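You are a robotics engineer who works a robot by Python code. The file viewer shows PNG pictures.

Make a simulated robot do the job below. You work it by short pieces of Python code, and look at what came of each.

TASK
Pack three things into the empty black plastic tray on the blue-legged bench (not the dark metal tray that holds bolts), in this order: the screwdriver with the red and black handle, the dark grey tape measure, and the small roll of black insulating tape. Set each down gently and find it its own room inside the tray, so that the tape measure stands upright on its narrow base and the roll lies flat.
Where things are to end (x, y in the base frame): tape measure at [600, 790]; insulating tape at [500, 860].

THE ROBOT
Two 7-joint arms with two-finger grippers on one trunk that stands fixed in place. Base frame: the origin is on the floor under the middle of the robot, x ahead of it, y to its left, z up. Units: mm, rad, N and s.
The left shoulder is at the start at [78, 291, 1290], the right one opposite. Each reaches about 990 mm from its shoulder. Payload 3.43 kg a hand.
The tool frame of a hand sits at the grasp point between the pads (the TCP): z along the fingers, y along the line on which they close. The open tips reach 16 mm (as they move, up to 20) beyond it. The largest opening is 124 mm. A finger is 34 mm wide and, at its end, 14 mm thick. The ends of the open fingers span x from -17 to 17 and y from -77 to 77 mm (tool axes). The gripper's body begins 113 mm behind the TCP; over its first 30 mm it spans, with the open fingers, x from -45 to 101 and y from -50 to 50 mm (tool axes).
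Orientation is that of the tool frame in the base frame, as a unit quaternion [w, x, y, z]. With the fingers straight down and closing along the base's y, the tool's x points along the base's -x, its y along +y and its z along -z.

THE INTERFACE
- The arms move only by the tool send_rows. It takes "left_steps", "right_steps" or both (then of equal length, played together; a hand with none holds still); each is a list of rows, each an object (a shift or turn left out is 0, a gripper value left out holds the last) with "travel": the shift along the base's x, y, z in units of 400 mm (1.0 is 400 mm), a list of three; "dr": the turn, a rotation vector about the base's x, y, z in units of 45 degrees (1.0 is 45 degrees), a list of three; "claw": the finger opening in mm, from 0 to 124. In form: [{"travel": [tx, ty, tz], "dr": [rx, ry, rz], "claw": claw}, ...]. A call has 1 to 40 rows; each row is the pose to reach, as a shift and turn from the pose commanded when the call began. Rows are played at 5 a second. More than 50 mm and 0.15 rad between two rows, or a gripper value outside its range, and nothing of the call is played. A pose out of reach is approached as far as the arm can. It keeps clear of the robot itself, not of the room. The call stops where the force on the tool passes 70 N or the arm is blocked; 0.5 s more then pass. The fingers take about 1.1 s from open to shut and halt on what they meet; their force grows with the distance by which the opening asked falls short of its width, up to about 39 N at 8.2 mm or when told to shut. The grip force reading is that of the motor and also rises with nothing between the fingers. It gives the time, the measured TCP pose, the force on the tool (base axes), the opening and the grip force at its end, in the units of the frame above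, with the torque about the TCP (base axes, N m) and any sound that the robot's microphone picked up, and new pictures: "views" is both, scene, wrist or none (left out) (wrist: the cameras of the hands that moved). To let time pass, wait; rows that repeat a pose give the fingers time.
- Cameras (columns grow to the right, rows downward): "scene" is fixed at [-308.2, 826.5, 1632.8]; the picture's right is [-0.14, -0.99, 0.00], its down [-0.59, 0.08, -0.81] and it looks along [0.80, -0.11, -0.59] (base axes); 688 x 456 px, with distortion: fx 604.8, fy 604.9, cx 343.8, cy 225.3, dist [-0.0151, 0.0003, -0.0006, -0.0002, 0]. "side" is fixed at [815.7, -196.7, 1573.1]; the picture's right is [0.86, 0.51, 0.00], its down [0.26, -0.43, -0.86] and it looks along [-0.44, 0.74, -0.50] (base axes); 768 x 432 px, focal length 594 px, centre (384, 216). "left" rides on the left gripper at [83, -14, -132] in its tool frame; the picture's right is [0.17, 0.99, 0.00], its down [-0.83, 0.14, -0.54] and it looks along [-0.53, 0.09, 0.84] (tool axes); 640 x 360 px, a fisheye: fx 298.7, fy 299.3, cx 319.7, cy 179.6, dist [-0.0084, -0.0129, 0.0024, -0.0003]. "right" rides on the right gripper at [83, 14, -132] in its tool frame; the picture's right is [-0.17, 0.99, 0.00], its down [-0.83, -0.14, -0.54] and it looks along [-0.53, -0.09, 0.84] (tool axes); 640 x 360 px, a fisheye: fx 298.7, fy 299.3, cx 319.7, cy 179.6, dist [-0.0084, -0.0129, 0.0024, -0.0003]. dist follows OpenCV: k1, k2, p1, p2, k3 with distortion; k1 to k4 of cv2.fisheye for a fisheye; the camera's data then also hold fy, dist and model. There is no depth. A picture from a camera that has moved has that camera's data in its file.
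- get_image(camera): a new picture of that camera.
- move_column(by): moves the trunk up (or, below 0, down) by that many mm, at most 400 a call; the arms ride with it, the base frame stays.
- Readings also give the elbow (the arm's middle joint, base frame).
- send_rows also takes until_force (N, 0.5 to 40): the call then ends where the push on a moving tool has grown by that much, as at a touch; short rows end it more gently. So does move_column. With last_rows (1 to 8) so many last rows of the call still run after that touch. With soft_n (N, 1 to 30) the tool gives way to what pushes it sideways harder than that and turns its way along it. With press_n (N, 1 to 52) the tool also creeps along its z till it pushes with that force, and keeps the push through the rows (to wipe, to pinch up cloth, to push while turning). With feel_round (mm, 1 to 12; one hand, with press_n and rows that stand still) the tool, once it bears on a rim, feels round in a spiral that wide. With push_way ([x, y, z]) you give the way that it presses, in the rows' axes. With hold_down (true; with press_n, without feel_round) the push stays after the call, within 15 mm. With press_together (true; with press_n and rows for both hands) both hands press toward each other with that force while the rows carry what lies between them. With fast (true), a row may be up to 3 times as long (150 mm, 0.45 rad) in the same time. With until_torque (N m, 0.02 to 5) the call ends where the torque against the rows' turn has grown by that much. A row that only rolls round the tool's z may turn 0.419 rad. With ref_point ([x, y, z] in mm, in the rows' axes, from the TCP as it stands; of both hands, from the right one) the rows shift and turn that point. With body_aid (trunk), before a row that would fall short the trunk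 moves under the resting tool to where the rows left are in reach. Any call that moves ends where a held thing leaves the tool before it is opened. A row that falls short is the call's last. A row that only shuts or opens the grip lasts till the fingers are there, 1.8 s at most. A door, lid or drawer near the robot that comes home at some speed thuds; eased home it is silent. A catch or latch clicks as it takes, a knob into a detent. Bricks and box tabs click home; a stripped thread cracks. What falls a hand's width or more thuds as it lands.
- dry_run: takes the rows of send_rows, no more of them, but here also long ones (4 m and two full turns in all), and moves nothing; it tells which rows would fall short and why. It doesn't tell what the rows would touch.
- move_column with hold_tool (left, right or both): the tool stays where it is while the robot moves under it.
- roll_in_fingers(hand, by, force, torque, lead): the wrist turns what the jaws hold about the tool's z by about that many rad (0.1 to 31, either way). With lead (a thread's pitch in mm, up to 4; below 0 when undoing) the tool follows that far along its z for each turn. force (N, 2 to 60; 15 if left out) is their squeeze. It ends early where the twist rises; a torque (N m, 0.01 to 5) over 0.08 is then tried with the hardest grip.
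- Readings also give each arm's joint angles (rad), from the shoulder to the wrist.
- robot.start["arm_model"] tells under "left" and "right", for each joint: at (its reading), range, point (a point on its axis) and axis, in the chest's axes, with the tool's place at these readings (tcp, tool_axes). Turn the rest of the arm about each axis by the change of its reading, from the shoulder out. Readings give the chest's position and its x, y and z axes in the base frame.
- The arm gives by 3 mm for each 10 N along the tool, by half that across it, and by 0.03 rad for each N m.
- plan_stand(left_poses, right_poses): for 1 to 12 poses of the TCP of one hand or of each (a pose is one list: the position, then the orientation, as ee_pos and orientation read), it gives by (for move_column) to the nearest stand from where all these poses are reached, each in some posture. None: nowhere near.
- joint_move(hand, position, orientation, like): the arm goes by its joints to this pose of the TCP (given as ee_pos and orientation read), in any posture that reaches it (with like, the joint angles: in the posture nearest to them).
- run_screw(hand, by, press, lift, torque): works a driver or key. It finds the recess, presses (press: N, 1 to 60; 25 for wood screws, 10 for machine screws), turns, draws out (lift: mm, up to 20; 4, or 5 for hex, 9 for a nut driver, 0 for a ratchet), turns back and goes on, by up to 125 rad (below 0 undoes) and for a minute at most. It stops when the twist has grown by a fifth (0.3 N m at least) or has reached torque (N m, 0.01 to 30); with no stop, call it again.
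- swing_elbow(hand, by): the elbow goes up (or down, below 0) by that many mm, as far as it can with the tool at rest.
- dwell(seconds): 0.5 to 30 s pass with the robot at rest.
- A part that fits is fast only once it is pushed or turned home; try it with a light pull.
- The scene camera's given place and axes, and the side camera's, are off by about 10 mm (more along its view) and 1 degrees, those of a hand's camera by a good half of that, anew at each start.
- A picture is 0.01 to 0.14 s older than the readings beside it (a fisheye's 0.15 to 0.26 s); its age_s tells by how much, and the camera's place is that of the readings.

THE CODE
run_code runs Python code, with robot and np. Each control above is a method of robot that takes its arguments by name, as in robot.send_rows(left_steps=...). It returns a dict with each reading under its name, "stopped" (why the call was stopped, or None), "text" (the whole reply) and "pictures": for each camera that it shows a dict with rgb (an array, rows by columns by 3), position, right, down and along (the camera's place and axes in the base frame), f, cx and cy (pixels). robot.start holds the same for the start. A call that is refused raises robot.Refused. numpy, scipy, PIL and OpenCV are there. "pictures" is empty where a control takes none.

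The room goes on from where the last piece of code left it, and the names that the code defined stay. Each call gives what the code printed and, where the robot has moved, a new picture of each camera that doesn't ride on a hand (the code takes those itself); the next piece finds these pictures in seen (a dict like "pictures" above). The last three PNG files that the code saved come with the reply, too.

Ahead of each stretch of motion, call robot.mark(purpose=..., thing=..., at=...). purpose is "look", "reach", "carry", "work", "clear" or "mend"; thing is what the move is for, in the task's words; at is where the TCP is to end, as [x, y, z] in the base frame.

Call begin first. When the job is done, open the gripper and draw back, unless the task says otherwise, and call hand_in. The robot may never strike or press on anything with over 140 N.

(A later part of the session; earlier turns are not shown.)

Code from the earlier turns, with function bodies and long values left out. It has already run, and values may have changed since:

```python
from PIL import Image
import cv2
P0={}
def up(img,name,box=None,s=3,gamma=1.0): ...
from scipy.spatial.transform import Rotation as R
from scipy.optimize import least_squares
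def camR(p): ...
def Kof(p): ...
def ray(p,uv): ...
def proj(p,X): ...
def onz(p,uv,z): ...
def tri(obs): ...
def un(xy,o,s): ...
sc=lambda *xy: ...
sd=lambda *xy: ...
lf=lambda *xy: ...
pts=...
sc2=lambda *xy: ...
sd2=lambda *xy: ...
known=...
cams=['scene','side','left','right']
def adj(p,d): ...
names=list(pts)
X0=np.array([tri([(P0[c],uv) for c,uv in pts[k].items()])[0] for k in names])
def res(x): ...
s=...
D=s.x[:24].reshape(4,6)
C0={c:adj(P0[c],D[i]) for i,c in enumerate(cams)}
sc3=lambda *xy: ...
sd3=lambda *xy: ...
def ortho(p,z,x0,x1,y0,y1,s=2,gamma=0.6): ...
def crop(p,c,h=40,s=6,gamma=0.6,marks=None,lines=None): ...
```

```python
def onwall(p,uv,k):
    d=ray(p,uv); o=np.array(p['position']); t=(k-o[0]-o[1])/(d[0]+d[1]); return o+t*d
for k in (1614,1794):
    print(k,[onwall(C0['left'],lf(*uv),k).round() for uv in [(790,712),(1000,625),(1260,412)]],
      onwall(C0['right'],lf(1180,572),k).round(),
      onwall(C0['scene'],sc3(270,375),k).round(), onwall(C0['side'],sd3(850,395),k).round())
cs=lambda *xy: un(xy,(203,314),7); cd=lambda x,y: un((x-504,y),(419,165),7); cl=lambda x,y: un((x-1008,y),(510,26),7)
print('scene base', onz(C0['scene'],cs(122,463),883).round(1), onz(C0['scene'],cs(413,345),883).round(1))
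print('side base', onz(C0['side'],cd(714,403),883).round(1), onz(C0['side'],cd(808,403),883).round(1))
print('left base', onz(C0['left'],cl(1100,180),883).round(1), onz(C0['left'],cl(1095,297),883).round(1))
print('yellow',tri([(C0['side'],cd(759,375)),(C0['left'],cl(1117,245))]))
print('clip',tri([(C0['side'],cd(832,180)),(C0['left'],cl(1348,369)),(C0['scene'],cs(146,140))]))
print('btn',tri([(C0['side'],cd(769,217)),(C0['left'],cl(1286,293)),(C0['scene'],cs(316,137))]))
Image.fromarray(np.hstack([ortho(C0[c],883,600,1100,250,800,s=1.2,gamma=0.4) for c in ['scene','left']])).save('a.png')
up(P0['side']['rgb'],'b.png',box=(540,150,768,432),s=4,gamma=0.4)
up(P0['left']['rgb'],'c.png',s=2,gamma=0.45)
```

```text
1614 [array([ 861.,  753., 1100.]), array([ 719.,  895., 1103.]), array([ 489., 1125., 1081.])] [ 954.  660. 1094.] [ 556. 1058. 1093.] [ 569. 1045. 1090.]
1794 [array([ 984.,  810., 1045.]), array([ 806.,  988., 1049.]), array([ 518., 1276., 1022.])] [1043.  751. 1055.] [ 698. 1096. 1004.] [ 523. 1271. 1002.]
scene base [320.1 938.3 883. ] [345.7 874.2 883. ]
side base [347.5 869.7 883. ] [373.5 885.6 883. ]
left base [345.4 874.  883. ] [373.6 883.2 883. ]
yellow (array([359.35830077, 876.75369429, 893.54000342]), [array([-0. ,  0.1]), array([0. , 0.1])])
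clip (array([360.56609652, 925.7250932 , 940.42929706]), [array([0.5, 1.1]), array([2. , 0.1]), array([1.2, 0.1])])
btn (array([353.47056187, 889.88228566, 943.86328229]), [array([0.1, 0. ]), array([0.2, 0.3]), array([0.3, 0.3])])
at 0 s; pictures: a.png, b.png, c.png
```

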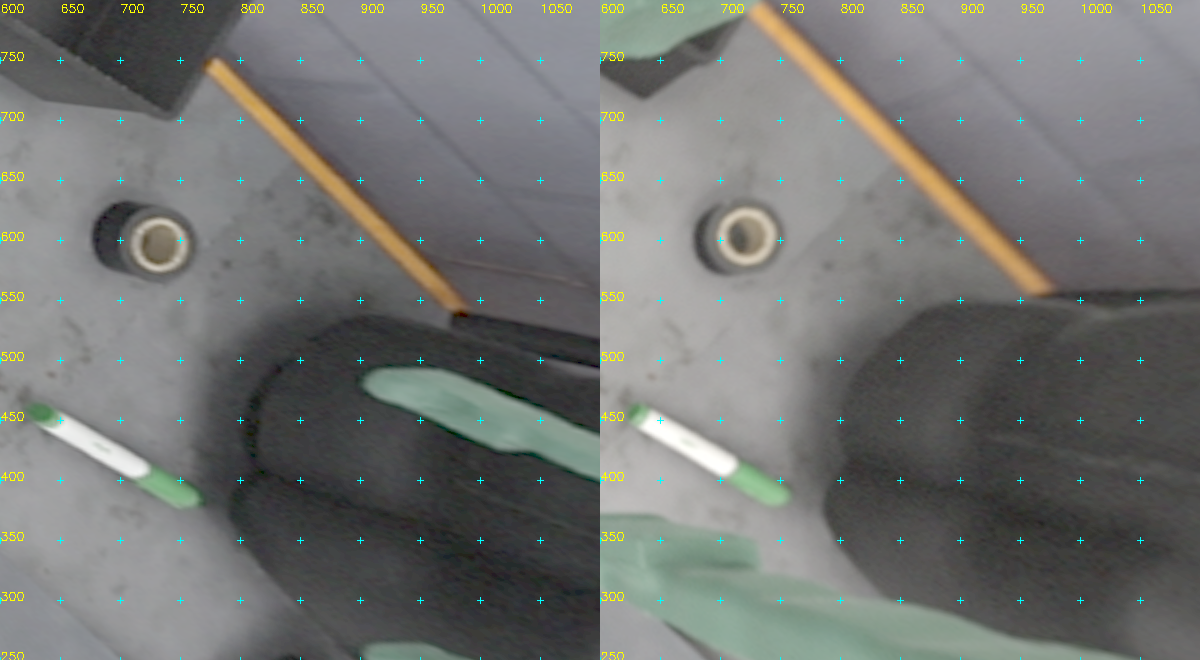

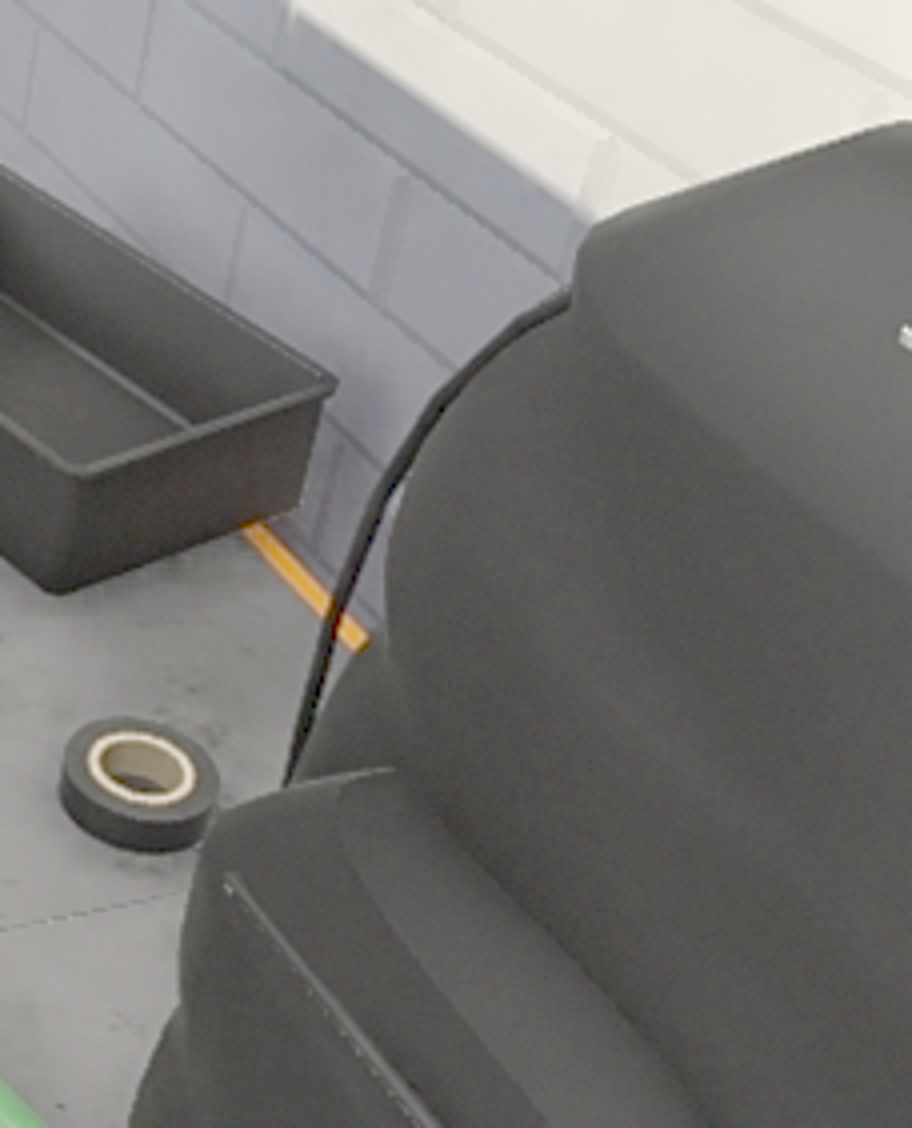

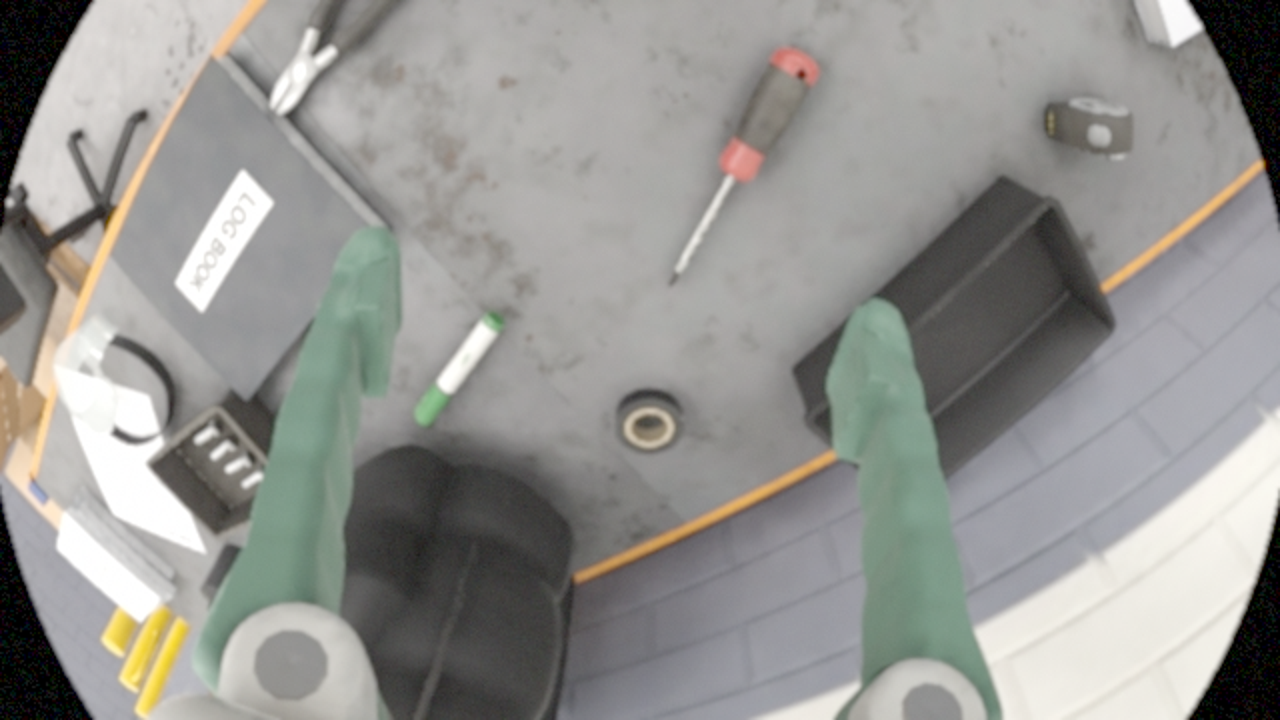

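```python
R0=R.from_matrix(np.diag([-1.,1,-1]))
def ori(psi,lean=0,pitch=0):
    # lean: about the hand's level x' axis (positive: finger tips go toward +tool y); pitch about y'
    return R.from_euler('z',psi,degrees=True)*R.from_euler('x',lean,degrees=True)*R.from_euler('y',pitch,degrees=True)*R0
def q(Rr): x,y,z,w=Rr.as_quat(); return [float(w),float(x),float(y),float(z)]
def Rq(qq): return R.from_quat([qq[1],qq[2],qq[3],qq[0]])
TC=np.array([568.7,849.8,0]); U=np.array([0.848,-0.530,0]); V=np.array([0.530,0.848,0]); Z=np.array([0,0,1.])
T=lambda u,v,z: TC+u*U+v*V+z*Z
poses={'sd_pick':([428,636,905],ori(-15)),'sd_place':(T(-42,26,908),ori(-32)),'sd_over':(T(-42,26,1000),ori(-32)),
'sd_place10':(T(-42,34,910),ori(-32,10)),'sd_over10':(T(-42,34,1000),ori(-32,10)),
'tm_pick':([347,911,922],ori(-68)),'tm_place':(T(58,-30,925),ori(-122)),'tm_over':(T(58,-30,1030),ori(-122)),
'r_pick':([707,601,904],ori(-122)),'r_place':(T(-61,-28,907),ori(-122))}
for k,(p,o) in poses.items():
    r=robot.plan_stand(left_poses=[list(map(float,p))+q(o)]); print(k,np.round(p),r['text'])
r=robot.plan_stand(left_poses=[list(map(float,p))+q(o) for p,o in poses.values()]); print(r)
r=robot.plan_stand(left_poses=[list(map(float,p))+q(o) for k,(p,o) in poses.items() if k not in('sd_place','sd_over')]); print(r)
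cur_p=np.array(robot.start['left_ee_pos']); cur_R=Rq(robot.start['left_orientation'])
def row(p,o,claw=None):
    d={'travel':[float(a) for a in (np.array(p)-cur_p)/400],'dr':[float(a) for a in (o*cur_R.inv()).as_rotvec()/(np.pi/4)]}
    if claw is not None: d['claw']=float(claw)
    return d
for k,(p,o) in poses.items():
    print(k,robot.dry_run(left_steps=[row(p,o)])['text'])
```

```text
sd_pick [428 636 905] by: 0.0
sd_place [547. 894. 908.] by: None
sd_over [ 547.  894. 1000.] by: None
sd_place10 [551. 901. 910.] by: None
sd_over10 [ 551.  901. 1000.] by: None
tm_pick [347 911 922] by: -100.0
tm_place [602. 794. 925.] by: -200.0
tm_over [ 602.  794. 1030.] by: None
r_pick [707 601 904] by: -100.0
r_place [502. 858. 907.] by: -200.0
{'stopped': None, 'text': 'by: None', 'by': None, 'pictures': {}}
{'stopped': None, 'text': 'by: None', 'by': None, 'pictures': {}}
sd_pick every row is in reach
sd_place left hand would fall short: row 1 (row 1: joint 1 at its end (1 is at the shoulder); short by 40.0 mm and 0.052 rad; the last pose is in reach with the trunk moved by -250.0 mm; with body_aid the robot looks for a place from which the rows are in reach)
sd_over left hand would fall short: row 1 (row 1: the arm is stretched; short by 26.0 mm and 0.035 rad; no clear posture reaches the last pose from here; it does with the tool turned by [0.436, -0.279, 0.0] rad about the base axes; with body_aid the robot looks for a place from which the rows are in reach)
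sd_place10 every row is in reach
sd_over10 every row is in reach
tm_pick every row is in reach
tm_place every row is in reach
tm_over every row is in reach
r_pick left hand would fall short: row 1 (row 1: joint 2 at its end (1 is at the shoulder); short by 38.0 mm and 0.209 rad; another posture of the arm reaches the last pose; with body_aid the robot looks for a place from which the rows are in reach)
r_place every row is in reach
at 0 s; pictures: scene, side
```

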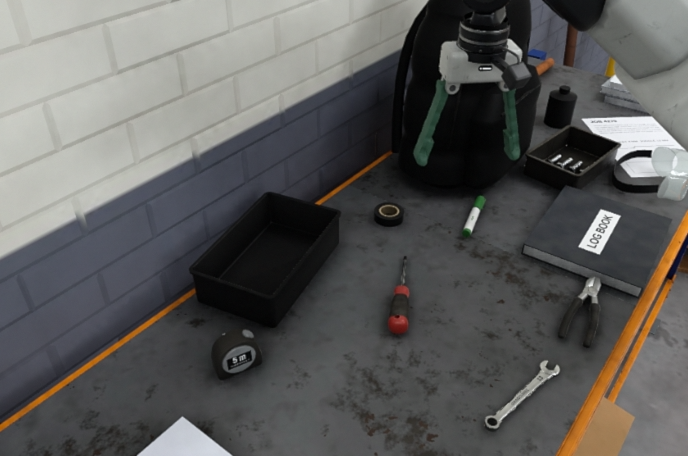

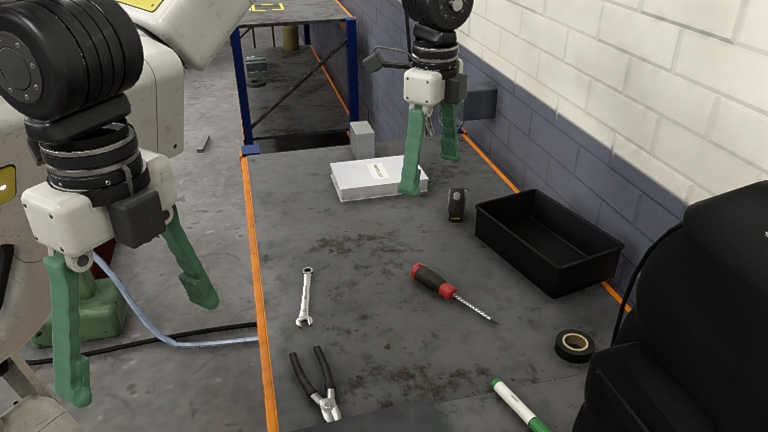

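```python
AM=robot.start['arm_model']['left']
at=np.array(AM['at']); rng=np.array(AM['range']); JP=np.array(AM['point']); JA=np.array(AM['axis']); JA/=np.linalg.norm(JA,axis=1)[:,None]
def fk(j,cp,ca):
    Rm=np.eye(3); t=np.zeros(3); P=[]
    for i in range(7):
        P.append(Rm@JP[i]+t)
        Ri=R.from_rotvec(JA[i]*(j[i]-at[i])).as_matrix()
        t=t+Rm@(JP[i]-Ri@JP[i]); Rm=Rm@Ri
    CA=np.array(ca).T
    return CA@(Rm@np.array(AM['tcp'])+t)+cp, CA@Rm@np.array(AM['tool_axes']).T, np.array(P)@CA.T+cp
cp=np.array(robot.start['chest position']); ca=np.array(robot.start['chest axes'])
print(fk(at,cp,ca))
def ik(p,o,cp,ca,j0):
    def f(j):
        a,b,_=fk(j,cp,ca); return np.r_[a-p,300*R.from_matrix(b@o.as_matrix().T).as_rotvec(),0.3*(j-j0)]
    s=least_squares(f,np.clip(j0,rng[:,0]+.02,rng[:,1]-.02),bounds=(rng[:,0],rng[:,1])); return s.x,np.linalg.norm(s.fun[:6])
for dz in (0,-100,-200):
    print(dz)
    for k,(p,o) in poses.items():
        j,e=ik(np.array(p),o,cp+[0,0,dz],ca,at); print(' ',k,j.round(2),round(e,1),fk(j,cp+[0,0,dz],ca)[2][3].round())
seq=[([428,636,960],ori(-15,8)),([428,636,908],ori(-15,8)),([440,670,1000],ori(-17,8)),(T(-42,32,1000),ori(-32,8)),(T(-42,32,910),ori(-32,8)),(T(-42,25,1000),ori(-32,8)),
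([347,911,1000],ori(-68)),([347,911,922],ori(-68)),([347,911,1025],ori(-68)),(T(58,-30,1025),ori(-122)),(T(58,-30,925),ori(-122)),(T(58,-30,1000),ori(-122)),
([707,601,990],ori(-122)),([707,601,904],ori(-122)),([707,601,1000],ori(-122)),(T(-61,-30,1000),ori(-122)),(T(-61,-30,907),ori(-122)),(T(-61,-30,1020),ori(-122))]
print(robot.dry_run(left_steps=[row(p,o) for p,o in seq])['text'])
for L in (12,15,20):
    print(L,[robot.plan_stand(left_poses=[list(map(float,T(-42,32,z)))+q(ori(-32,L))])['by'] for z in (910,950,1000)])
print([robot.plan_stand(left_poses=[list(map(float,T(58,-30,z)))+q(ori(-122))])['by'] for z in (925,950,975,1000,1015)])
```

```text
(array([ 456.2824,  544.4783, 1179.6857]), array([[-9.9996022e-01, -8.4710000e-04,  1.3510000e-04],
       [-9.4708000e-04,  9.9999980e-01,  1.1016000e-04],
       [-1.3514000e-04,  1.0100000e-05, -9.9996042e-01]]), array([[  77.9956 ,  216.308  , 1289.554  ],
       [  77.9656 ,  291.308  , 1289.554  ],
       [  95.95352,  380.41534, 1360.67462],
       [ 169.55923,  582.84662, 1525.55031],
       [ 432.4379 ,  503.9645 , 1489.7758 ],
       [ 456.27013,  544.47582, 1424.68761],
       [ 456.23399,  544.47636, 1369.62233]]))
0
  sd_pick [-0.18  1.97  0.09  1.75 -0.91  0.2   1.71] 0.0 [ 197.  645. 1388.]
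  sd_place [-1.15  2.23  0.05  0.29 -0.    1.19  1.67] 26.8 [ 313.  594. 1241.]
  sd_over [-1.05  2.23 -0.03  0.17  0.    1.38  1.67] 17.3 [ 315.  596. 1267.]
  sd_place10 [-1.15  2.24  0.03  0.3  -0.    1.05  1.68] 0.9 [ 315.  592. 1241.]
  sd_over10 [-0.81  2.26 -0.1   0.49 -0.27  1.06  1.44] 0.0 [ 319.  591. 1323.]
  tm_pick [-0.42  2.01 -0.39  0.93 -0.33  0.88  0.53] 0.0 [ 216.  645. 1359.]
  tm_place [-1.01  2.38 -0.06  0.45  0.04  1.17  0.28] 0.0 [ 356.  559. 1278.]
  tm_over [-0.72  2.41 -0.25  0.6   0.02  1.24  0.27] 0.0 [ 352.  554. 1360.]
  r_pick [-0.97  2.57  0.57  0.67 -0.89  0.74 -0.22] 17.8 [ 411.  486. 1302.]
  r_place [-0.88  2.23 -0.19  0.65  0.05  1.04  0.13] 0.0 [ 309.  600. 1304.]
-100
  sd_pick [ 0.13  2.01  0.01  1.79 -1.12  0.32  1.69] 0.0 [ 164.  640. 1331.]
  sd_place [-1.03  2.23 -0.04  0.17  0.    1.4   1.67] 16.9 [ 315.  596. 1171.]
  sd_over [-0.83  2.25 -0.2   0.17  0.    1.52  1.67] 17.8 [ 314.  595. 1218.]
  sd_place10 [-0.79  2.26 -0.12  0.5  -0.28  1.07  1.44] 0.0 [ 319.  590. 1230.]
  sd_over10 [-0.62  2.3  -0.27  0.48 -0.28  1.21  1.43] 0.0 [ 316.  583. 1274.]
  tm_pick [-0.14  2.12 -0.62  0.99 -0.42  0.98  0.48] 0.0 [ 208.  629. 1324.]
  tm_place [-0.73  2.41 -0.25  0.6   0.02  1.23  0.27] 0.0 [ 352.  555. 1257.]
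  tm_over [-0.59  2.44 -0.34  0.53  0.05  1.41  0.29] 0.0 [ 344.  549. 1299.]
  r_pick [-0.79  2.57  0.57  0.7  -1.09  0.78 -0.34] 18.6 [ 404.  487. 1259.]
  r_place [-0.58  2.28 -0.4   0.78 -0.    1.11  0.08] 0.0 [ 303.  592. 1280.]
-200
  sd_pick [ 0.3   2.12  0.01  1.76 -1.25  0.49  1.64] 0.0 [ 146.  619. 1281.]
  sd_place [-0.82  2.25 -0.21  0.17  0.    1.53  1.67] 18.3 [ 314.  595. 1122.]
  sd_over [-0.64  2.28 -0.35  0.17  0.    1.62  1.67] 28.5 [ 310.  590. 1168.]
  sd_place10 [-0.61  2.31 -0.29  0.47 -0.27  1.23  1.44] 0.0 [ 316.  582. 1177.]
  sd_over10 [-0.64  2.29 -0.37  0.17 -0.    1.51  1.68] 1.7 [ 312.  589. 1168.]
  tm_pick [-0.02  2.24 -0.76  0.97 -0.39  1.16  0.5 ] 0.0 [ 207.  606. 1273.]
  tm_place [-0.59  2.44 -0.34  0.54  0.05  1.4   0.29] 0.0 [ 344.  549. 1198.]
  tm_over [-0.64  2.43 -0.3   0.17  0.    1.72  0.25] 5.1 [ 348.  550. 1185.]
  r_pick [-0.64  2.57  0.61  0.7  -1.31  0.76 -0.49] 30.6 [ 390.  485. 1209.]
  r_place [-0.4   2.34 -0.54  0.76  0.02  1.26  0.1 ] 0.0 [ 293.  580. 1229.]
left hand would fall short: row 5, 13, 14, 15 (row 5: joint 1 at its end (1 is at the shoulder); short by 34.0 mm and 0.0 rad; another posture of the arm reaches the last pose; with body_aid the robot looks for a place from which the rows are in reach)
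12 [-200.0, -200.0, None]
15 [-200.0, -100.0, -100.0]
20 [-200.0, -200.0, -100.0]
[-200.0, None, None, None, None]
at 0 s; pictures: scene, side
```

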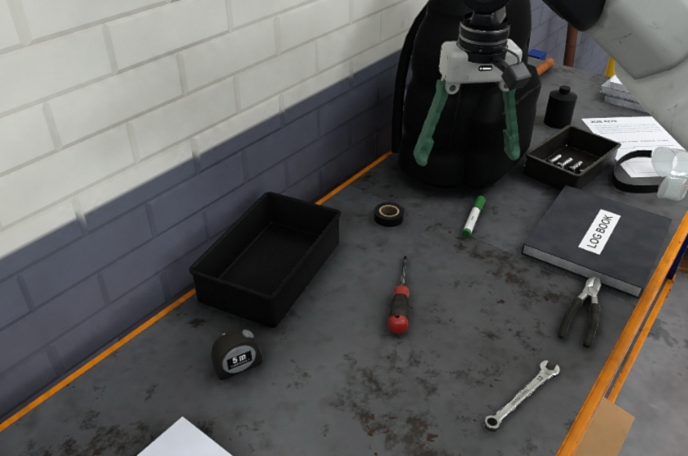

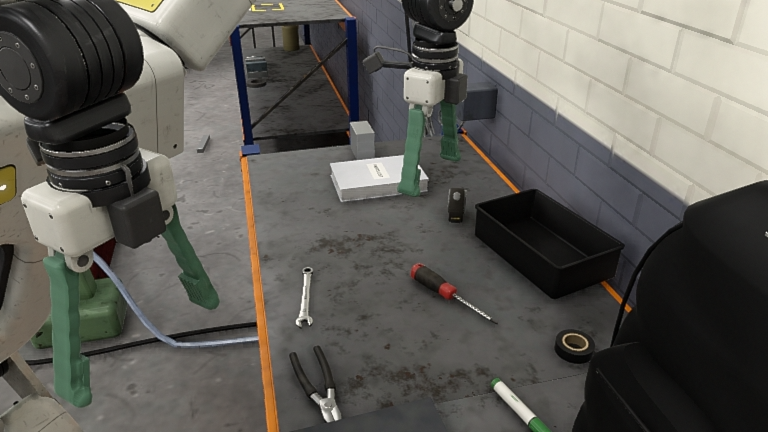

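```python
rs=np.random.RandomState(0)
def sols(p,o,cp,ca,n=40):
    out=[]
    for i in range(n):
        j0=rs.uniform(rng[:,0],rng[:,1]); j,e=ik(np.array(p),o,cp,ca,j0)
        if e<0.5: out.append(j)
    return sorted(out,key=lambda j:j[1])
for dx in (0,25):
    c2=cp+[dx,0,-150]; print(dx)
    for j in sols(*poses['r_pick'],c2,ca,50): print('  ',j.round(2),fk(j,c2,ca)[2][3].round())
for z in (908,950,1000):
  for L in (0,5,8):
    print(z,L,robot.dry_run(left_steps=[row(T(-42,30,z),ori(-32,L))])['text'])
```

```text
0
   [ 2.05  0.36 -0.05  0.03  1.09 -1.63  2.7 ] [ 439.  424. 1169.]
   [ 2.05  0.36 -0.05  0.03  1.09 -1.63  2.7 ] [ 439.  424. 1169.]
   [ 2.05  0.36 -0.05  0.04  1.1  -1.64  2.7 ] [ 439.  424. 1168.]
   [ 1.84  0.42 -0.27  0.43  1.05 -1.98  2.79] [ 431.  441. 1092.]
   [ 1.8   0.44 -0.26  0.5   1.   -2.01  2.84] [ 427.  446. 1081.]
   [ 1.8   0.44 -0.26  0.5   1.   -2.01  2.84] [ 427.  446. 1081.]
   [ 1.8   0.44 -0.26  0.5   1.   -2.01  2.85] [ 427.  446. 1081.]
   [ 1.8   0.44 -0.26  0.5   1.   -2.01  2.85] [ 427.  446. 1081.]
   [ 1.8   0.44 -0.26  0.5   0.99 -2.01  2.85] [ 427.  446. 1081.]
   [ 1.8   0.45  0.49  0.5  -0.99 -2.01 -1.74] [ 413.  473. 1081.]
   [ 1.8   0.45  0.49  0.5  -0.99 -2.01 -1.74] [ 413.  473. 1081.]
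   [ 1.82  0.47  0.47  0.44 -1.03 -1.99 -1.69] [ 412.  478. 1089.]
   [ 1.89  0.51  0.37  0.3  -1.11 -1.89 -1.61] [ 408.  490. 1115.]
   [ 1.96  0.54  0.23  0.17 -1.12 -1.77 -1.58] [ 405.  497. 1141.]
   [ 1.97  0.54  0.22  0.16 -1.12 -1.76 -1.58] [ 405.  497. 1142.]
25
   [2.49 0.35 2.52 0.85 0.86 0.99 1.2 ] [ 436.  442. 1264.]
   [2.51 0.35 2.57 0.89 0.75 1.01 1.11] [ 434.  441. 1271.]
   [2.51 0.35 2.57 0.89 0.75 1.01 1.11] [ 434.  441. 1271.]
   [2.45 0.36 2.46 0.77 1.01 0.97 1.33] [ 439.  445. 1251.]
   [ 2.04  0.36 -0.11  0.03  1.4  -1.69  2.4 ] [ 465.  423. 1166.]
   [ 2.04  0.36 -0.11  0.03  1.4  -1.69  2.4 ] [ 465.  423. 1166.]
   [ 2.04  0.36 -0.11  0.03  1.4  -1.69  2.4 ] [ 465.  423. 1166.]
   [ 2.04  0.36 -0.11  0.03  1.4  -1.69  2.4 ] [ 465.  423. 1166.]
   [ 2.04  0.36 -0.11  0.03  1.4  -1.69  2.4 ] [ 465.  423. 1166.]
   [ 2.04  0.36 -0.11  0.03  1.4  -1.69  2.4 ] [ 465.  423. 1166.]
   [ 2.    0.37 -0.23  0.09  1.42 -1.82  2.38] [ 466.  423. 1150.]
   [2.41 0.37 2.41 0.69 1.14 0.94 1.46] [ 440.  451. 1238.]
   [2.4  0.37 2.4  0.67 1.16 0.94 1.47] [ 441.  452. 1236.]
   [ 1.98  0.38 -0.3   0.13  1.42 -1.9   2.38] [ 465.  425. 1141.]
   [ 1.94  0.4  -0.39  0.18  1.43 -2.01  2.39] [ 463.  429. 1128.]
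   [ 1.94  0.4  -0.39  0.18  1.43 -2.01  2.39] [ 463.  429. 1128.]
   [2.33 0.43 2.38 0.46 1.35 0.93 1.68] [ 437.  473. 1207.]
   [ 1.93  0.54  0.5   0.18 -1.43 -2.01 -1.31] [ 425.  504. 1128.]
   [ 1.96  0.56  0.39  0.14 -1.42 -1.91 -1.31] [ 423.  507. 1139.]
   [ 2.04  0.59  0.13  0.03 -1.4  -1.69 -1.32] [ 421.  508. 1166.]
   [-1.05  2.55 -0.04  0.03  1.4   1.55  1.82] [ 423.  506. 1119.]
   [-0.98  2.57 -0.25  0.12  1.42  1.37  1.84] [ 423.  508. 1141.]
   [-0.98  2.57 -0.25  0.12  1.42  1.37  1.84] [ 423.  508. 1141.]
908 0 left hand would fall short: row 1 (row 1: joint 1 at its end (1 is at the shoulder); short by 44.0 mm and 0.052 rad; no clear posture reaches the last pose from here; it does with the tool turned by [0.436, -0.279, 0.0] rad about the base axes; with body_aid the robot looks for a place from which the rows are in reach)
908 5 left hand would fall short: row 1 (row 1: joint 1 at its end (1 is at the shoulder); short by 21.0 mm and 0.017 rad; the last pose is in reach with the trunk moved by -100.0 mm; with body_aid the robot looks for a place from which the rows are in reach)
908 8 left hand would fall short: row 1 (row 1: joint 1 at its end (1 is at the shoulder); short by 6.0 mm and 0.0 rad; the last pose is in reach with the trunk moved by -50.0 mm; with body_aid the robot looks for a place from which the rows are in reach)
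950 0 left hand would fall short: row 1 (row 1: the arm is stretched; short by 36.0 mm and 0.052 rad; no clear posture reaches the last pose from here; it does with the tool turned by [0.436, -0.279, 0.0] rad about the base axes; with body_aid the robot looks for a place from which the rows are in reach)
950 5 left hand would fall short: row 1 (row 1: joint 1 at its end (1 is at the shoulder); short by 12.0 mm and 0.017 rad; the last pose is in reach with the trunk moved by -50.0 mm; with body_aid the robot looks for a place from which the rows are in reach)
950 8 every row is in reach
1000 0 left hand would fall short: row 1 (row 1: the arm is stretched; short by 30.0 mm and 0.035 rad; no clear posture reaches the last pose from here; it does with the tool turned by [0.436, -0.279, 0.0] rad about the base axes; with body_aid the robot looks for a place from which the rows are in reach)
1000 5 left hand would fall short: row 1 (row 1: the arm is stretched; short by 6.0 mm and 0.0 rad; the last pose is in reach with the trunk moved by -50.0 mm; with body_aid the robot looks for a place from which the rows are in reach)
1000 8 every row is in reach
at 0 s; pictures: scene, side
```

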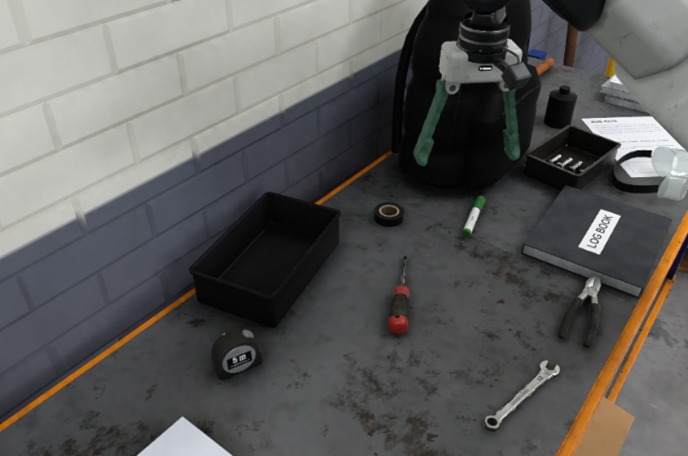

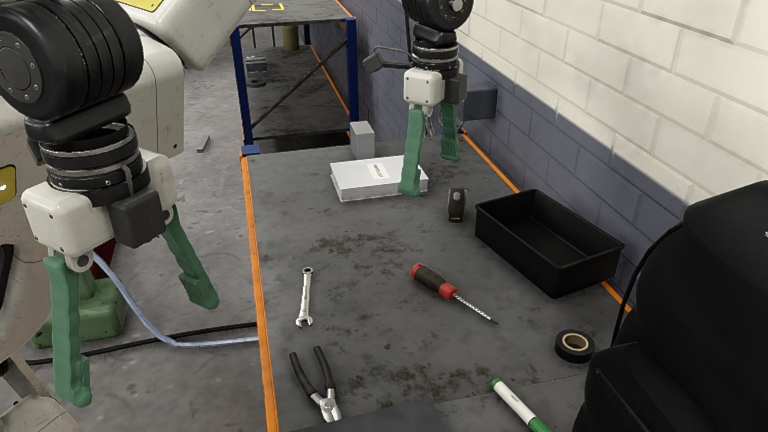

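```python
def upd(r):
    global cur_p,cur_R,cp,ca,jj,last
    last=r; cp=np.array(r['chest position']); ca=np.array(r['chest axes']); jj=np.array(r['left_joint angles'])
def show(r):
    print('\n'.join(l for l in r['text'].split('\n') if not l.startswith('right_')))
robot.mark(purpose='reach',thing='screwdriver with the red and black handle',at=[428,636,908])
r=robot.move_column(by=-150); upd(r); print(r['text'])
cur_p=np.array(r['left_ee_pos']); cur_R=Rq(r['left_orientation'])
P1={c:robot.get_image(camera=c)['pictures'][c] for c in cams}
S1=r
up(P1['left']['rgb'],'left.png',s=2,gamma=0.7)
```

```text
time: 2.3
left_ee_pos: [455.4, 543.1, 1031.7]
left_orientation: [0.002, 0.001, 1.0, 0.001]
left_contact_force: [-0.2, 0.2, -0.2]
left_torque: [0.0, 0.0, 0.02]
left_opening: 124.0
left_gripper_force: 0.1
left_joint angles: [0.457, 2.199, 0.253, 1.923, -1.37, 0.59, 2.121]
left_elbow: [171.1, 598.4, 1369.5]
right_ee_pos: [432.3, 36.9, 1073.8]
right_orientation: [0.001, -0.001, 1.0, 0.001]
right_contact_force: [0.4, 0.3, 0.3]
right_torque: [-0.01, -0.02, 0.0]
right_opening: 124.1
right_gripper_force: 0.1
right_joint angles: [2.871, -0.023, -1.539, 1.73, -1.457, 0.665, -2.911]
right_elbow: [402.1, -251.3, 1387.2]
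trunk travel left (down, up): [-296.0, 295.0]
chest position: [85.5, 0.6, 1157.9]
chest axes: [[0.8111, 0.0001, -0.5849], [0.0, 1.0, 0.0001], [0.5849, -0.0001, 0.8111]]
at 2 s; pictures: scene, side, left.png
```

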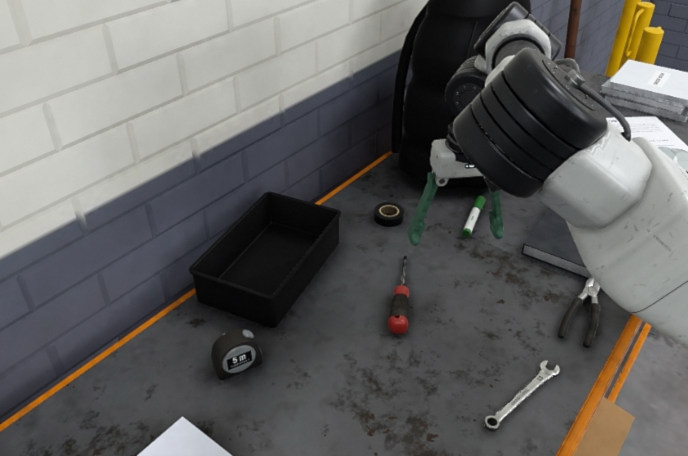

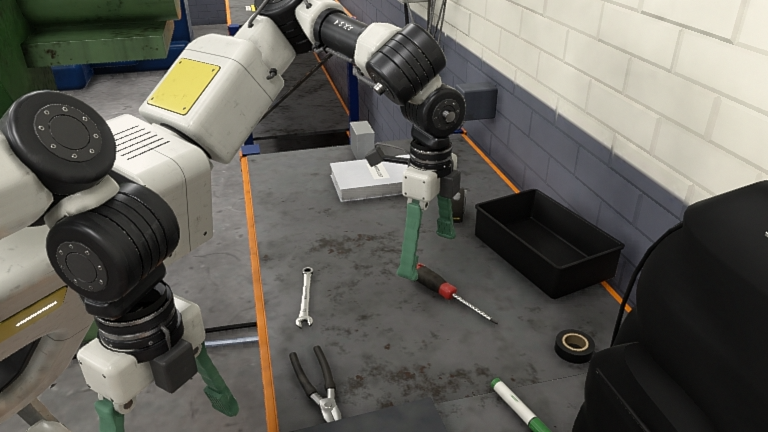

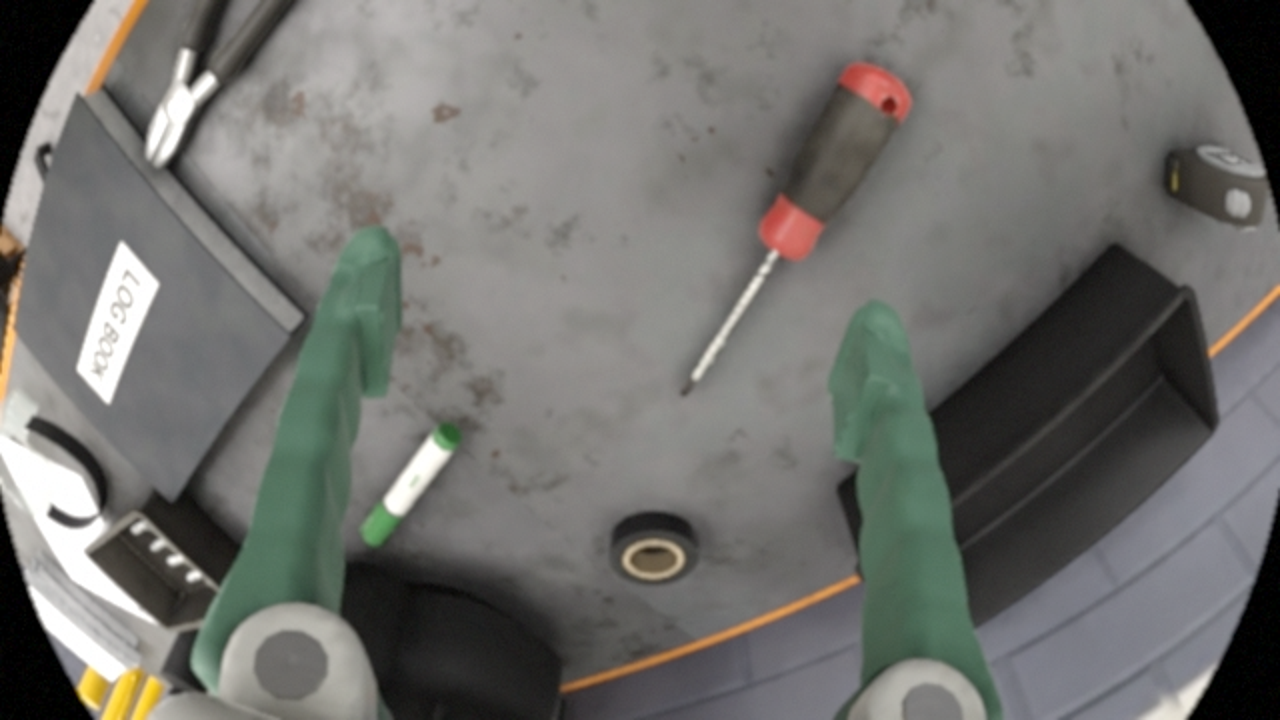

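```python
views={'scene':('scene',P0['scene']),'side':('side',P0['side']),'left':('left',P0['left']),'right':('right',P0['right']),'L1':('left',P1['left'])}
for k,uv in dict(tip=(684,395),roll=(653,559),A=(1187,290),B=(1216,425),Ab=(1115,243),Db=(838,487),btn=(1238,203),hole=(889,105),mark=(448,434),rust=(444,113),l1=(159,285),l2=(121,241),l3=(77,369),l4=(108,405)).items():
    pts[k]['L1']=lf(*uv)
def adjc(p,d):
    M=camR(p); return adj(p,np.r_[M.T@d[:3],M.T@d[3:]])
sym=[(lf(291,664),lf(932,713),[18,35,-100]),(lf(376,229),lf(877,301),[17,69,16]),(lf(386,396),lf(836,456),[-17,50,-10])]
Rt0=Rq(robot.start['left_orientation']).as_matrix(); pt0=np.array(robot.start['left_ee_pos'])
def bundle(verbose=True):
    global DD,CV,XS
    names=list(pts); vn=[v for v in views if views[v][0]=='left']
    X0=np.array([tri([(views[c][1],uv) for c,uv in pts[k].items()])[0] for k in names])
    n1=24; n2=n1+6*len(vn); n3=n2+3*len(sym)
    def mk(x):
        D=x[:24].reshape(4,6); E=x[n1:n2].reshape(-1,6)
        C={v:adjc(p,D[cams.index(c)]) for v,(c,p) in views.items()}; CL=C['left']
        for v,e in zip(vn,E): C[v]=adj(C[v],e)
        return D,E,C,CL
    def res(x):
        D,E,C,CL=mk(x); X=x[n3:].reshape(-1,3); r=[]
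        for i in range(4):
            s=1 if i<2 else 0.55
            r+=list(D[i,:3]/(np.array([6,6,9])*s))+list(D[i,3:]/(0.011*s))
        r+=list((E/np.array([.7,.7,.7,.002,.002,.002])).ravel())
        for v in views:
            idx=[i for i,k in enumerate(names) if v in pts[k]]
            if not idx: continue
            w=np.array([1.5 if names[i] in('A','B','C','D','Ab','Db','mark') else 0.6 for i in idx])
            r+=list(((proj(C[v],X[idx]).reshape(-1,2)-np.array([pts[names[i]][v] for i in idx]))/w[:,None]).ravel())
        for Xk,o in known:
            for c,uv in o.items(): r+=list((proj(C[c],Xk)-uv)/2.5)
        for (a,b,g),y in zip(sym,x[n2:n3].reshape(-1,3)):
            r+=list((proj(CL,pt0+Rt0@(y*[1,-1,1]))-a)/1.5)+list((proj(CL,pt0+Rt0@y)-b)/1.5)+list((y-g)/15)
        return np.array(r)
    x0=np.r_[np.zeros(n2),np.array([g for a,b,g in sym],float).ravel(),X0.ravel()]
    s=least_squares(res,x0,x_scale=np.r_[np.tile([1,1,1,.001,.001,.001],n2//6),np.ones(len(x0)-n2)],loss='soft_l1',max_nfev=60)
    DD,E,CV,CL=mk(s.x); XS=dict(zip(names,s.x[n3:].reshape(-1,3)))
    np.set_printoptions(suppress=True)
    print(DD.round(4),s.cost,s.x[n2:n3].round(1))
    for k in names: print(k,XS[k].round(1),{c:(proj(CV[c],XS[k])-uv).round(1).tolist() for c,uv in pts[k].items()} if verbose else '')
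bundle()
print(robot.dry_run(left_steps=[row(p,o) for p,o in seq])['text'])
j=jj
for p,o in seq:
    j,e=ik(np.array(p),o,cp,ca,j); print(np.round(p),j.round(2),round(e,1))
Image.fromarray(np.vstack([ortho(CV[c],897,360,600,580,680,s=4) for c in ['scene','side','L1']])).save('a.png')
```

```text
[[-2.0918  1.3326 12.5832 -0.0048 -0.003  -0.0059]
 [ 1.2849  1.4219  2.1541 -0.0012 -0.0018 -0.0013]
 [ 4.261   4.8008  3.6276  0.003   0.0019  0.0041]
 [ 0.4761  0.9465 -4.8528 -0.0041  0.0001 -0.0008]] 16.863216771877536 [  14.1   38.9 -106.6   13.7   74.1   18.7  -12.9   57.1  -22.1]
tip [572.6 593.9 887.1] {'scene': [-0.4, -0.2], 'side': [-0.1, -0.3], 'left': [-0.3, 0.1], 'right': [-0.6, 0.1], 'L1': [0.1, -0.2]}
roll [704.  599.5 902. ] {'scene': [0.1, 0.1], 'side': [-0.1, 0.0], 'left': [-0.1, 0.3], 'right': [-0.1, 0.3], 'L1': [0.2, -0.1]}
A [416.3 848.5 956. ] {'scene': [-0.3, 0.1], 'side': [0.1, -0.6], 'left': [-1.2, -0.2], 'L1': [0.3, 0.2]}
B [498.5 982.1 956.3] {'scene': [-0.2, 0.4], 'side': [-1.0, -0.0], 'left': [-0.2, 0.4], 'L1': [-0.2, 0.5]}
C [719.8 844.8 957.4] {'scene': [0.0, 0.0], 'side': [0.0, -0.0]}
D [636.1 710.4 957.2] {'scene': [-0.1, -0.2], 'side': [-0.2, 0.1]}
Ab [420.1 848.8 884.3] {'scene': [-0.1, -0.1], 'side': [-0.3, 0.2], 'left': [0.2, -0.1], 'L1': [-0.1, 0.2]}
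Db [634.2 715.5 885.5] {'scene': [-0.8, -0.8], 'side': [-0.3, 0.2], 'left': [-0.3, -0.2], 'right': [-0.1, -0.1], 'L1': [-0.1, -0.1]}
btn [353.6 886.9 943.7] {'scene': [0.3, 0.3], 'side': [0.2, -0.1], 'left': [0.4, 0.2], 'L1': [-0.1, -0.0]}
hole [390.2 646.9 913.7] {'scene': [0.2, -0.1], 'side': [0.6, 0.1], 'left': [0.4, -0.7], 'L1': [-0.2, 0.1]}
ring [191.8 548.3 888.3] {'scene': [-0.2, -0.1], 'side': [-0.3, 0.1]}
mark [623.9 456.6 891.6] {'scene': [0.5, -0.2], 'side': [0.9, 0.5], 'left': [0.6, -0.8], 'right': [0.7, -1.7], 'L1': [-0.5, 0.6]}
rust [434.1 450.  880.9] {'scene': [0.3, 0.2], 'side': [-0.0, 0.0], 'left': [-0.4, 0.3], 'right': [0.3, -0.4], 'L1': [0.2, 0.1]}
l1 [534.9 266.1 907.3] {'scene': [-0.2, -0.0], 'left': [0.1, -0.5], 'right': [-0.1, 0.2], 'L1': [-0.1, 0.1]}
l2 [507.2 236.2 907. ] {'scene': [-0.4, -0.1], 'left': [-0.7, 0.0], 'right': [-0.1, -0.4], 'L1': [0.2, 0.1]}
l3 [618.  136.1 908.8] {'scene': [0.2, 0.4], 'left': [0.1, -0.1], 'right': [0.2, 0.4], 'L1': [-0.1, 0.0]}
l4 [646.9 164.4 908.2] {'scene': [0.4, -0.1], 'left': [0.3, 0.3], 'right': [0.1, -0.1], 'L1': [0.1, -0.1]}
paper [1085.8   -4.3  885.7] {'scene': [-0.0, 0.0], 'left': [-0.0, -0.1], 'right': [0.0, 0.1]}
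every row is in reach
[428 636 960] [ 0.58  2.08 -0.04  1.95 -1.32  0.3   1.74] 0.0
[428 636 908] [ 0.52  2.   -0.06  1.97 -1.26  0.19  1.76] 0.0
[ 440  670 1000] [ 0.57  2.14 -0.03  1.79 -1.34  0.39  1.56] 0.0
[ 550.  899. 1000.] [-0.37  2.31 -0.35  0.51 -0.37  1.28  1.33] 0.0
[550. 899. 910.] [-0.46  2.27 -0.24  0.61 -0.34  1.1   1.36] 0.0
[ 546.  893. 1000.] [-0.31  2.33 -0.38  0.6  -0.4   1.23  1.32] 0.0
[ 347  911 1000] [ 0.18  2.3  -0.96  1.04 -0.09  1.17  0.69] 0.0
[347 911 922] [ 0.1   2.22 -0.89  1.09 -0.08  1.03  0.7 ] 0.0
[ 347  911 1025] [ 0.2   2.32 -0.97  1.02 -0.1   1.22  0.69] 0.0
[ 602.  794. 1025.] [-0.29  2.46 -0.49  0.66  0.18  1.4   0.38] 0.0
[602. 794. 925.] [-0.41  2.44 -0.45  0.77  0.2   1.2   0.38] 0.0
[ 602.  794. 1000.] [-0.31  2.46 -0.48  0.71  0.19  1.34  0.38] 0.0
[707 601 990] [-0.69  2.57 -0.1   0.21  1.34  1.61  1.77] 0.0
[707 601 904] [-0.9   2.56 -0.11  0.05  1.4   1.48  1.82] 0.0
[ 707  601 1000] [-0.67  2.57 -0.08  0.21  1.32  1.65  1.76] 0.0
[ 501.  857. 1000.] [-0.58  2.1  -0.19  0.13  1.15  1.72  1.12] 0.0
[501. 857. 907.] [-0.84  2.08 -0.18  0.08  1.24  1.48  1.19] 0.0
[ 501.  857. 1020.] [-0.54  2.11 -0.17  0.12  1.1   1.77  1.08] 0.0
at 2 s; pictures: scene, side, a.png
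```

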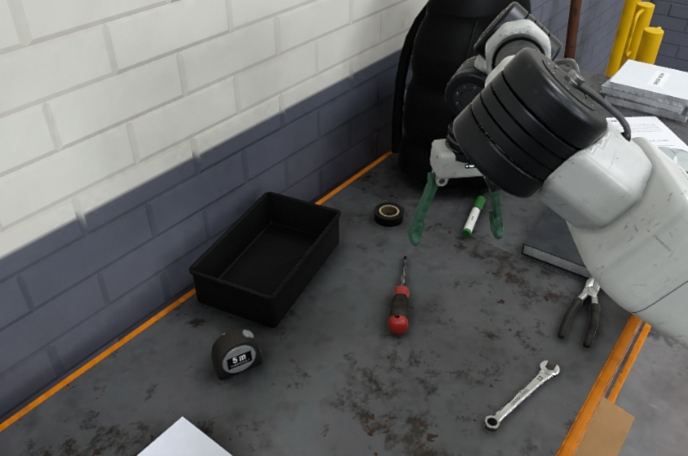

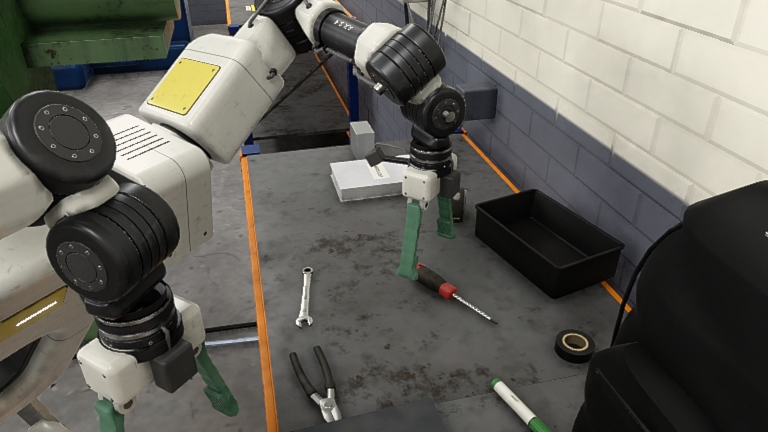

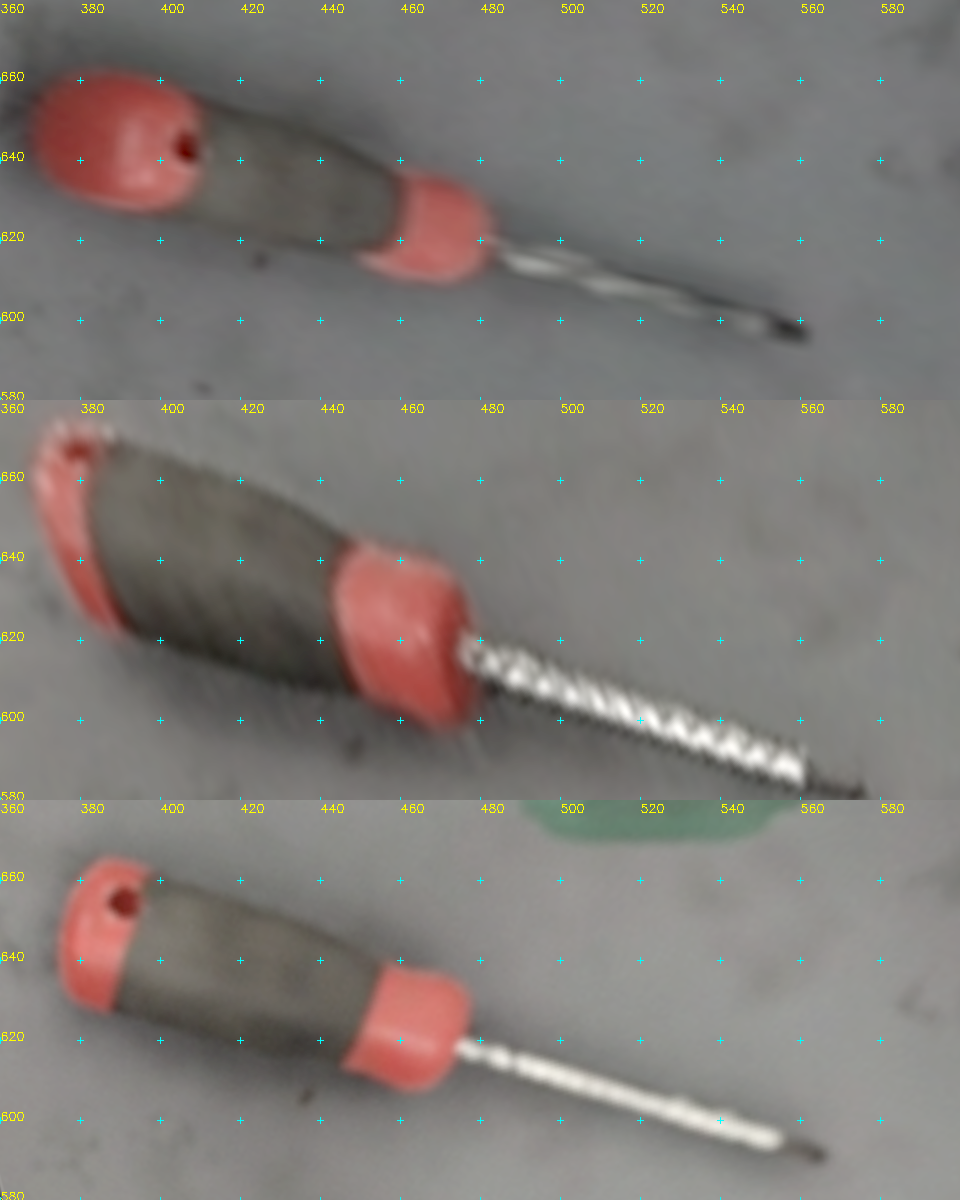

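```python
from scipy.spatial.transform import Slerp
from scipy.ndimage import gaussian_filter1d
cur_c=124.0
def path(wps,vmax=40,wmax=0.125,blend=18,ramp=2.0):
    # wps: list of (pos, rot, claw or None); rounded corners, eased ends
    ps=[cur_p]+[np.array(w[0],float) for w in wps]; Rs=[cur_R]+[w[1] for w in wps]; cs_=[cur_c]
    for w in wps: cs_.append(cs_[-1] if w[2] is None else w[2])
    rv=[(o*cur_R.inv()).as_rotvec() for o in Rs]
    seg=[max(np.linalg.norm(ps[i+1]-ps[i])/vmax,(Rs[i+1]*Rs[i].inv()).magnitude()/wmax,1e-3) for i in range(len(wps))]
    S=np.r_[0,np.cumsum(seg)]; M=np.c_[ps,rv,cs_]; n=1000; s=np.linspace(0,S[-1],n)
    F=np.array([np.interp(s,S,M[:,k]) for k in range(7)]).T
    if len(wps)>1 and blend:
        Fp=np.r_[2*F[0]-F[:0:-1],F,2*F[-1]-F[-2::-1]]
        F=gaussian_filter1d(Fp,blend/vmax/S[-1]*n,axis=0)[n-1:2*n-1]
    N=int(np.ceil(S[-1]+ramp)); t=np.linspace(0,N,2001)
    v=np.clip(np.minimum(t,N-t)/ramp,0,1); d=np.r_[0,np.cumsum((v[1:]+v[:-1])/2)]; d*=S[-1]/d[-1]
    sk=np.interp(np.arange(1,N+1),t,d)
    G=np.array([np.interp(sk,s,F[:,k]) for k in range(7)]).T
    usec=any(w[2] is not None for w in wps)
    rows=[row(g[:3],R.from_rotvec(g[3:6])*cur_R,float(np.clip(g[6],0,124)) if usec else None) for g in G]
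    return rows,(ps[-1],Rs[-1],cs_[-1]),G
def go(wps,vmax=40,wmax=0.125,blend=18,ramp=2.0,check=True,**kw):
    global cur_p,cur_R,cur_c
    rows,end,G=path(wps,vmax,wmax,blend,ramp)
    if check:
        t=robot.dry_run(left_steps=rows)['text']
        if 'every row' not in t: print('NOT RUN:',t); raise RuntimeError(t)
    r=robot.send_rows(left_steps=rows,**kw); upd(r); show(r)
    if r['stopped']:
        cur_p=np.array(r['left_ee_pos']); cur_R=Rq(r['left_orientation']); print('STOPPED',r['stopped'])
    else:
        cur_p,cur_R,cur_c=end
        print('rows',len(rows),'err',(np.array(r['left_ee_pos'])-cur_p).round(1),(Rq(r['left_orientation'])*cur_R.inv()).as_rotvec().round(3))
    return r
def claw(vals,**kw):
    global cur_c
    r=robot.send_rows(left_steps=[{'claw':float(c)} for c in vals],**kw); cur_c=vals[-1]; upd(r); show(r); return r
def handpic():
    p=robot.get_image(camera='left')['pictures']['left']; return p,adjc(p,DD[2])
def draw(p,name,lines=(),s=2,gamma=0.6,box=None):
    im=Image.fromarray((255*(p['rgb']/255.)**gamma).astype(np.uint8)); o=np.zeros(2)
    if box: im=im.crop(box); o=np.array(box[:2])
    im=np.array(im.resize((im.width*s,im.height*s),Image.BICUBIC))
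    for L in lines:
        L=np.array(L,float); L=np.vstack([np.linspace(L[i],L[i+1],12) for i in range(len(L)-1)])
        cv2.polylines(im,[np.round((proj(p,L)-o+0.5)*s-0.5).astype(np.int32)],False,(0,255,0),1,cv2.LINE_AA)
    Image.fromarray(im).save(name)
o=ori(-15.1,8); tz=o.as_matrix()[:,2]
sdc=np.array([422.3,634.5,898.5]); g=sdc-10.5*tz
robot.mark(purpose='reach',thing='screwdriver with the red and black handle',at=g.tolist())
r=go([(g-72*tz,o,58),(g-40*tz,o,56)])
p2,c2=handpic()
draw(c2,'left.png',[[[376,647,902],[572.6,593.9,887]],[sdc+[5,19,0],sdc-[5,19,0]]])
```

```text
time: 4.2
left_ee_pos: [419.9, 628.7, 946.7]
left_orientation: [0.006, 0.132, 0.989, 0.069]
left_contact_force: [0.5, -1.1, 0.1]
left_torque: [0.02, -0.05, 0.01]
left_opening: 56.8
left_gripper_force: 0.1
left_joint angles: [0.579, 2.187, -0.182, 2.009, -1.126, 0.323, 1.803]
left_elbow: [143.4, 607.8, 1360.7]
left joints allow a turn about the tool's z of: [4.887, -1.222]
trunk travel left (down, up): [-296.0, 295.0]
chest position: [86.0, 0.7, 1158.2]
chest axes: [[0.811, 0.0, -0.5851], [0.0, 1.0, 0.0], [0.5851, 0.0, 0.811]]
rows 6 err [-0.6  1.  -1.8] [ 0.001  0.006 -0.001]
at 4 s; pictures: scene, side, left.png
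```

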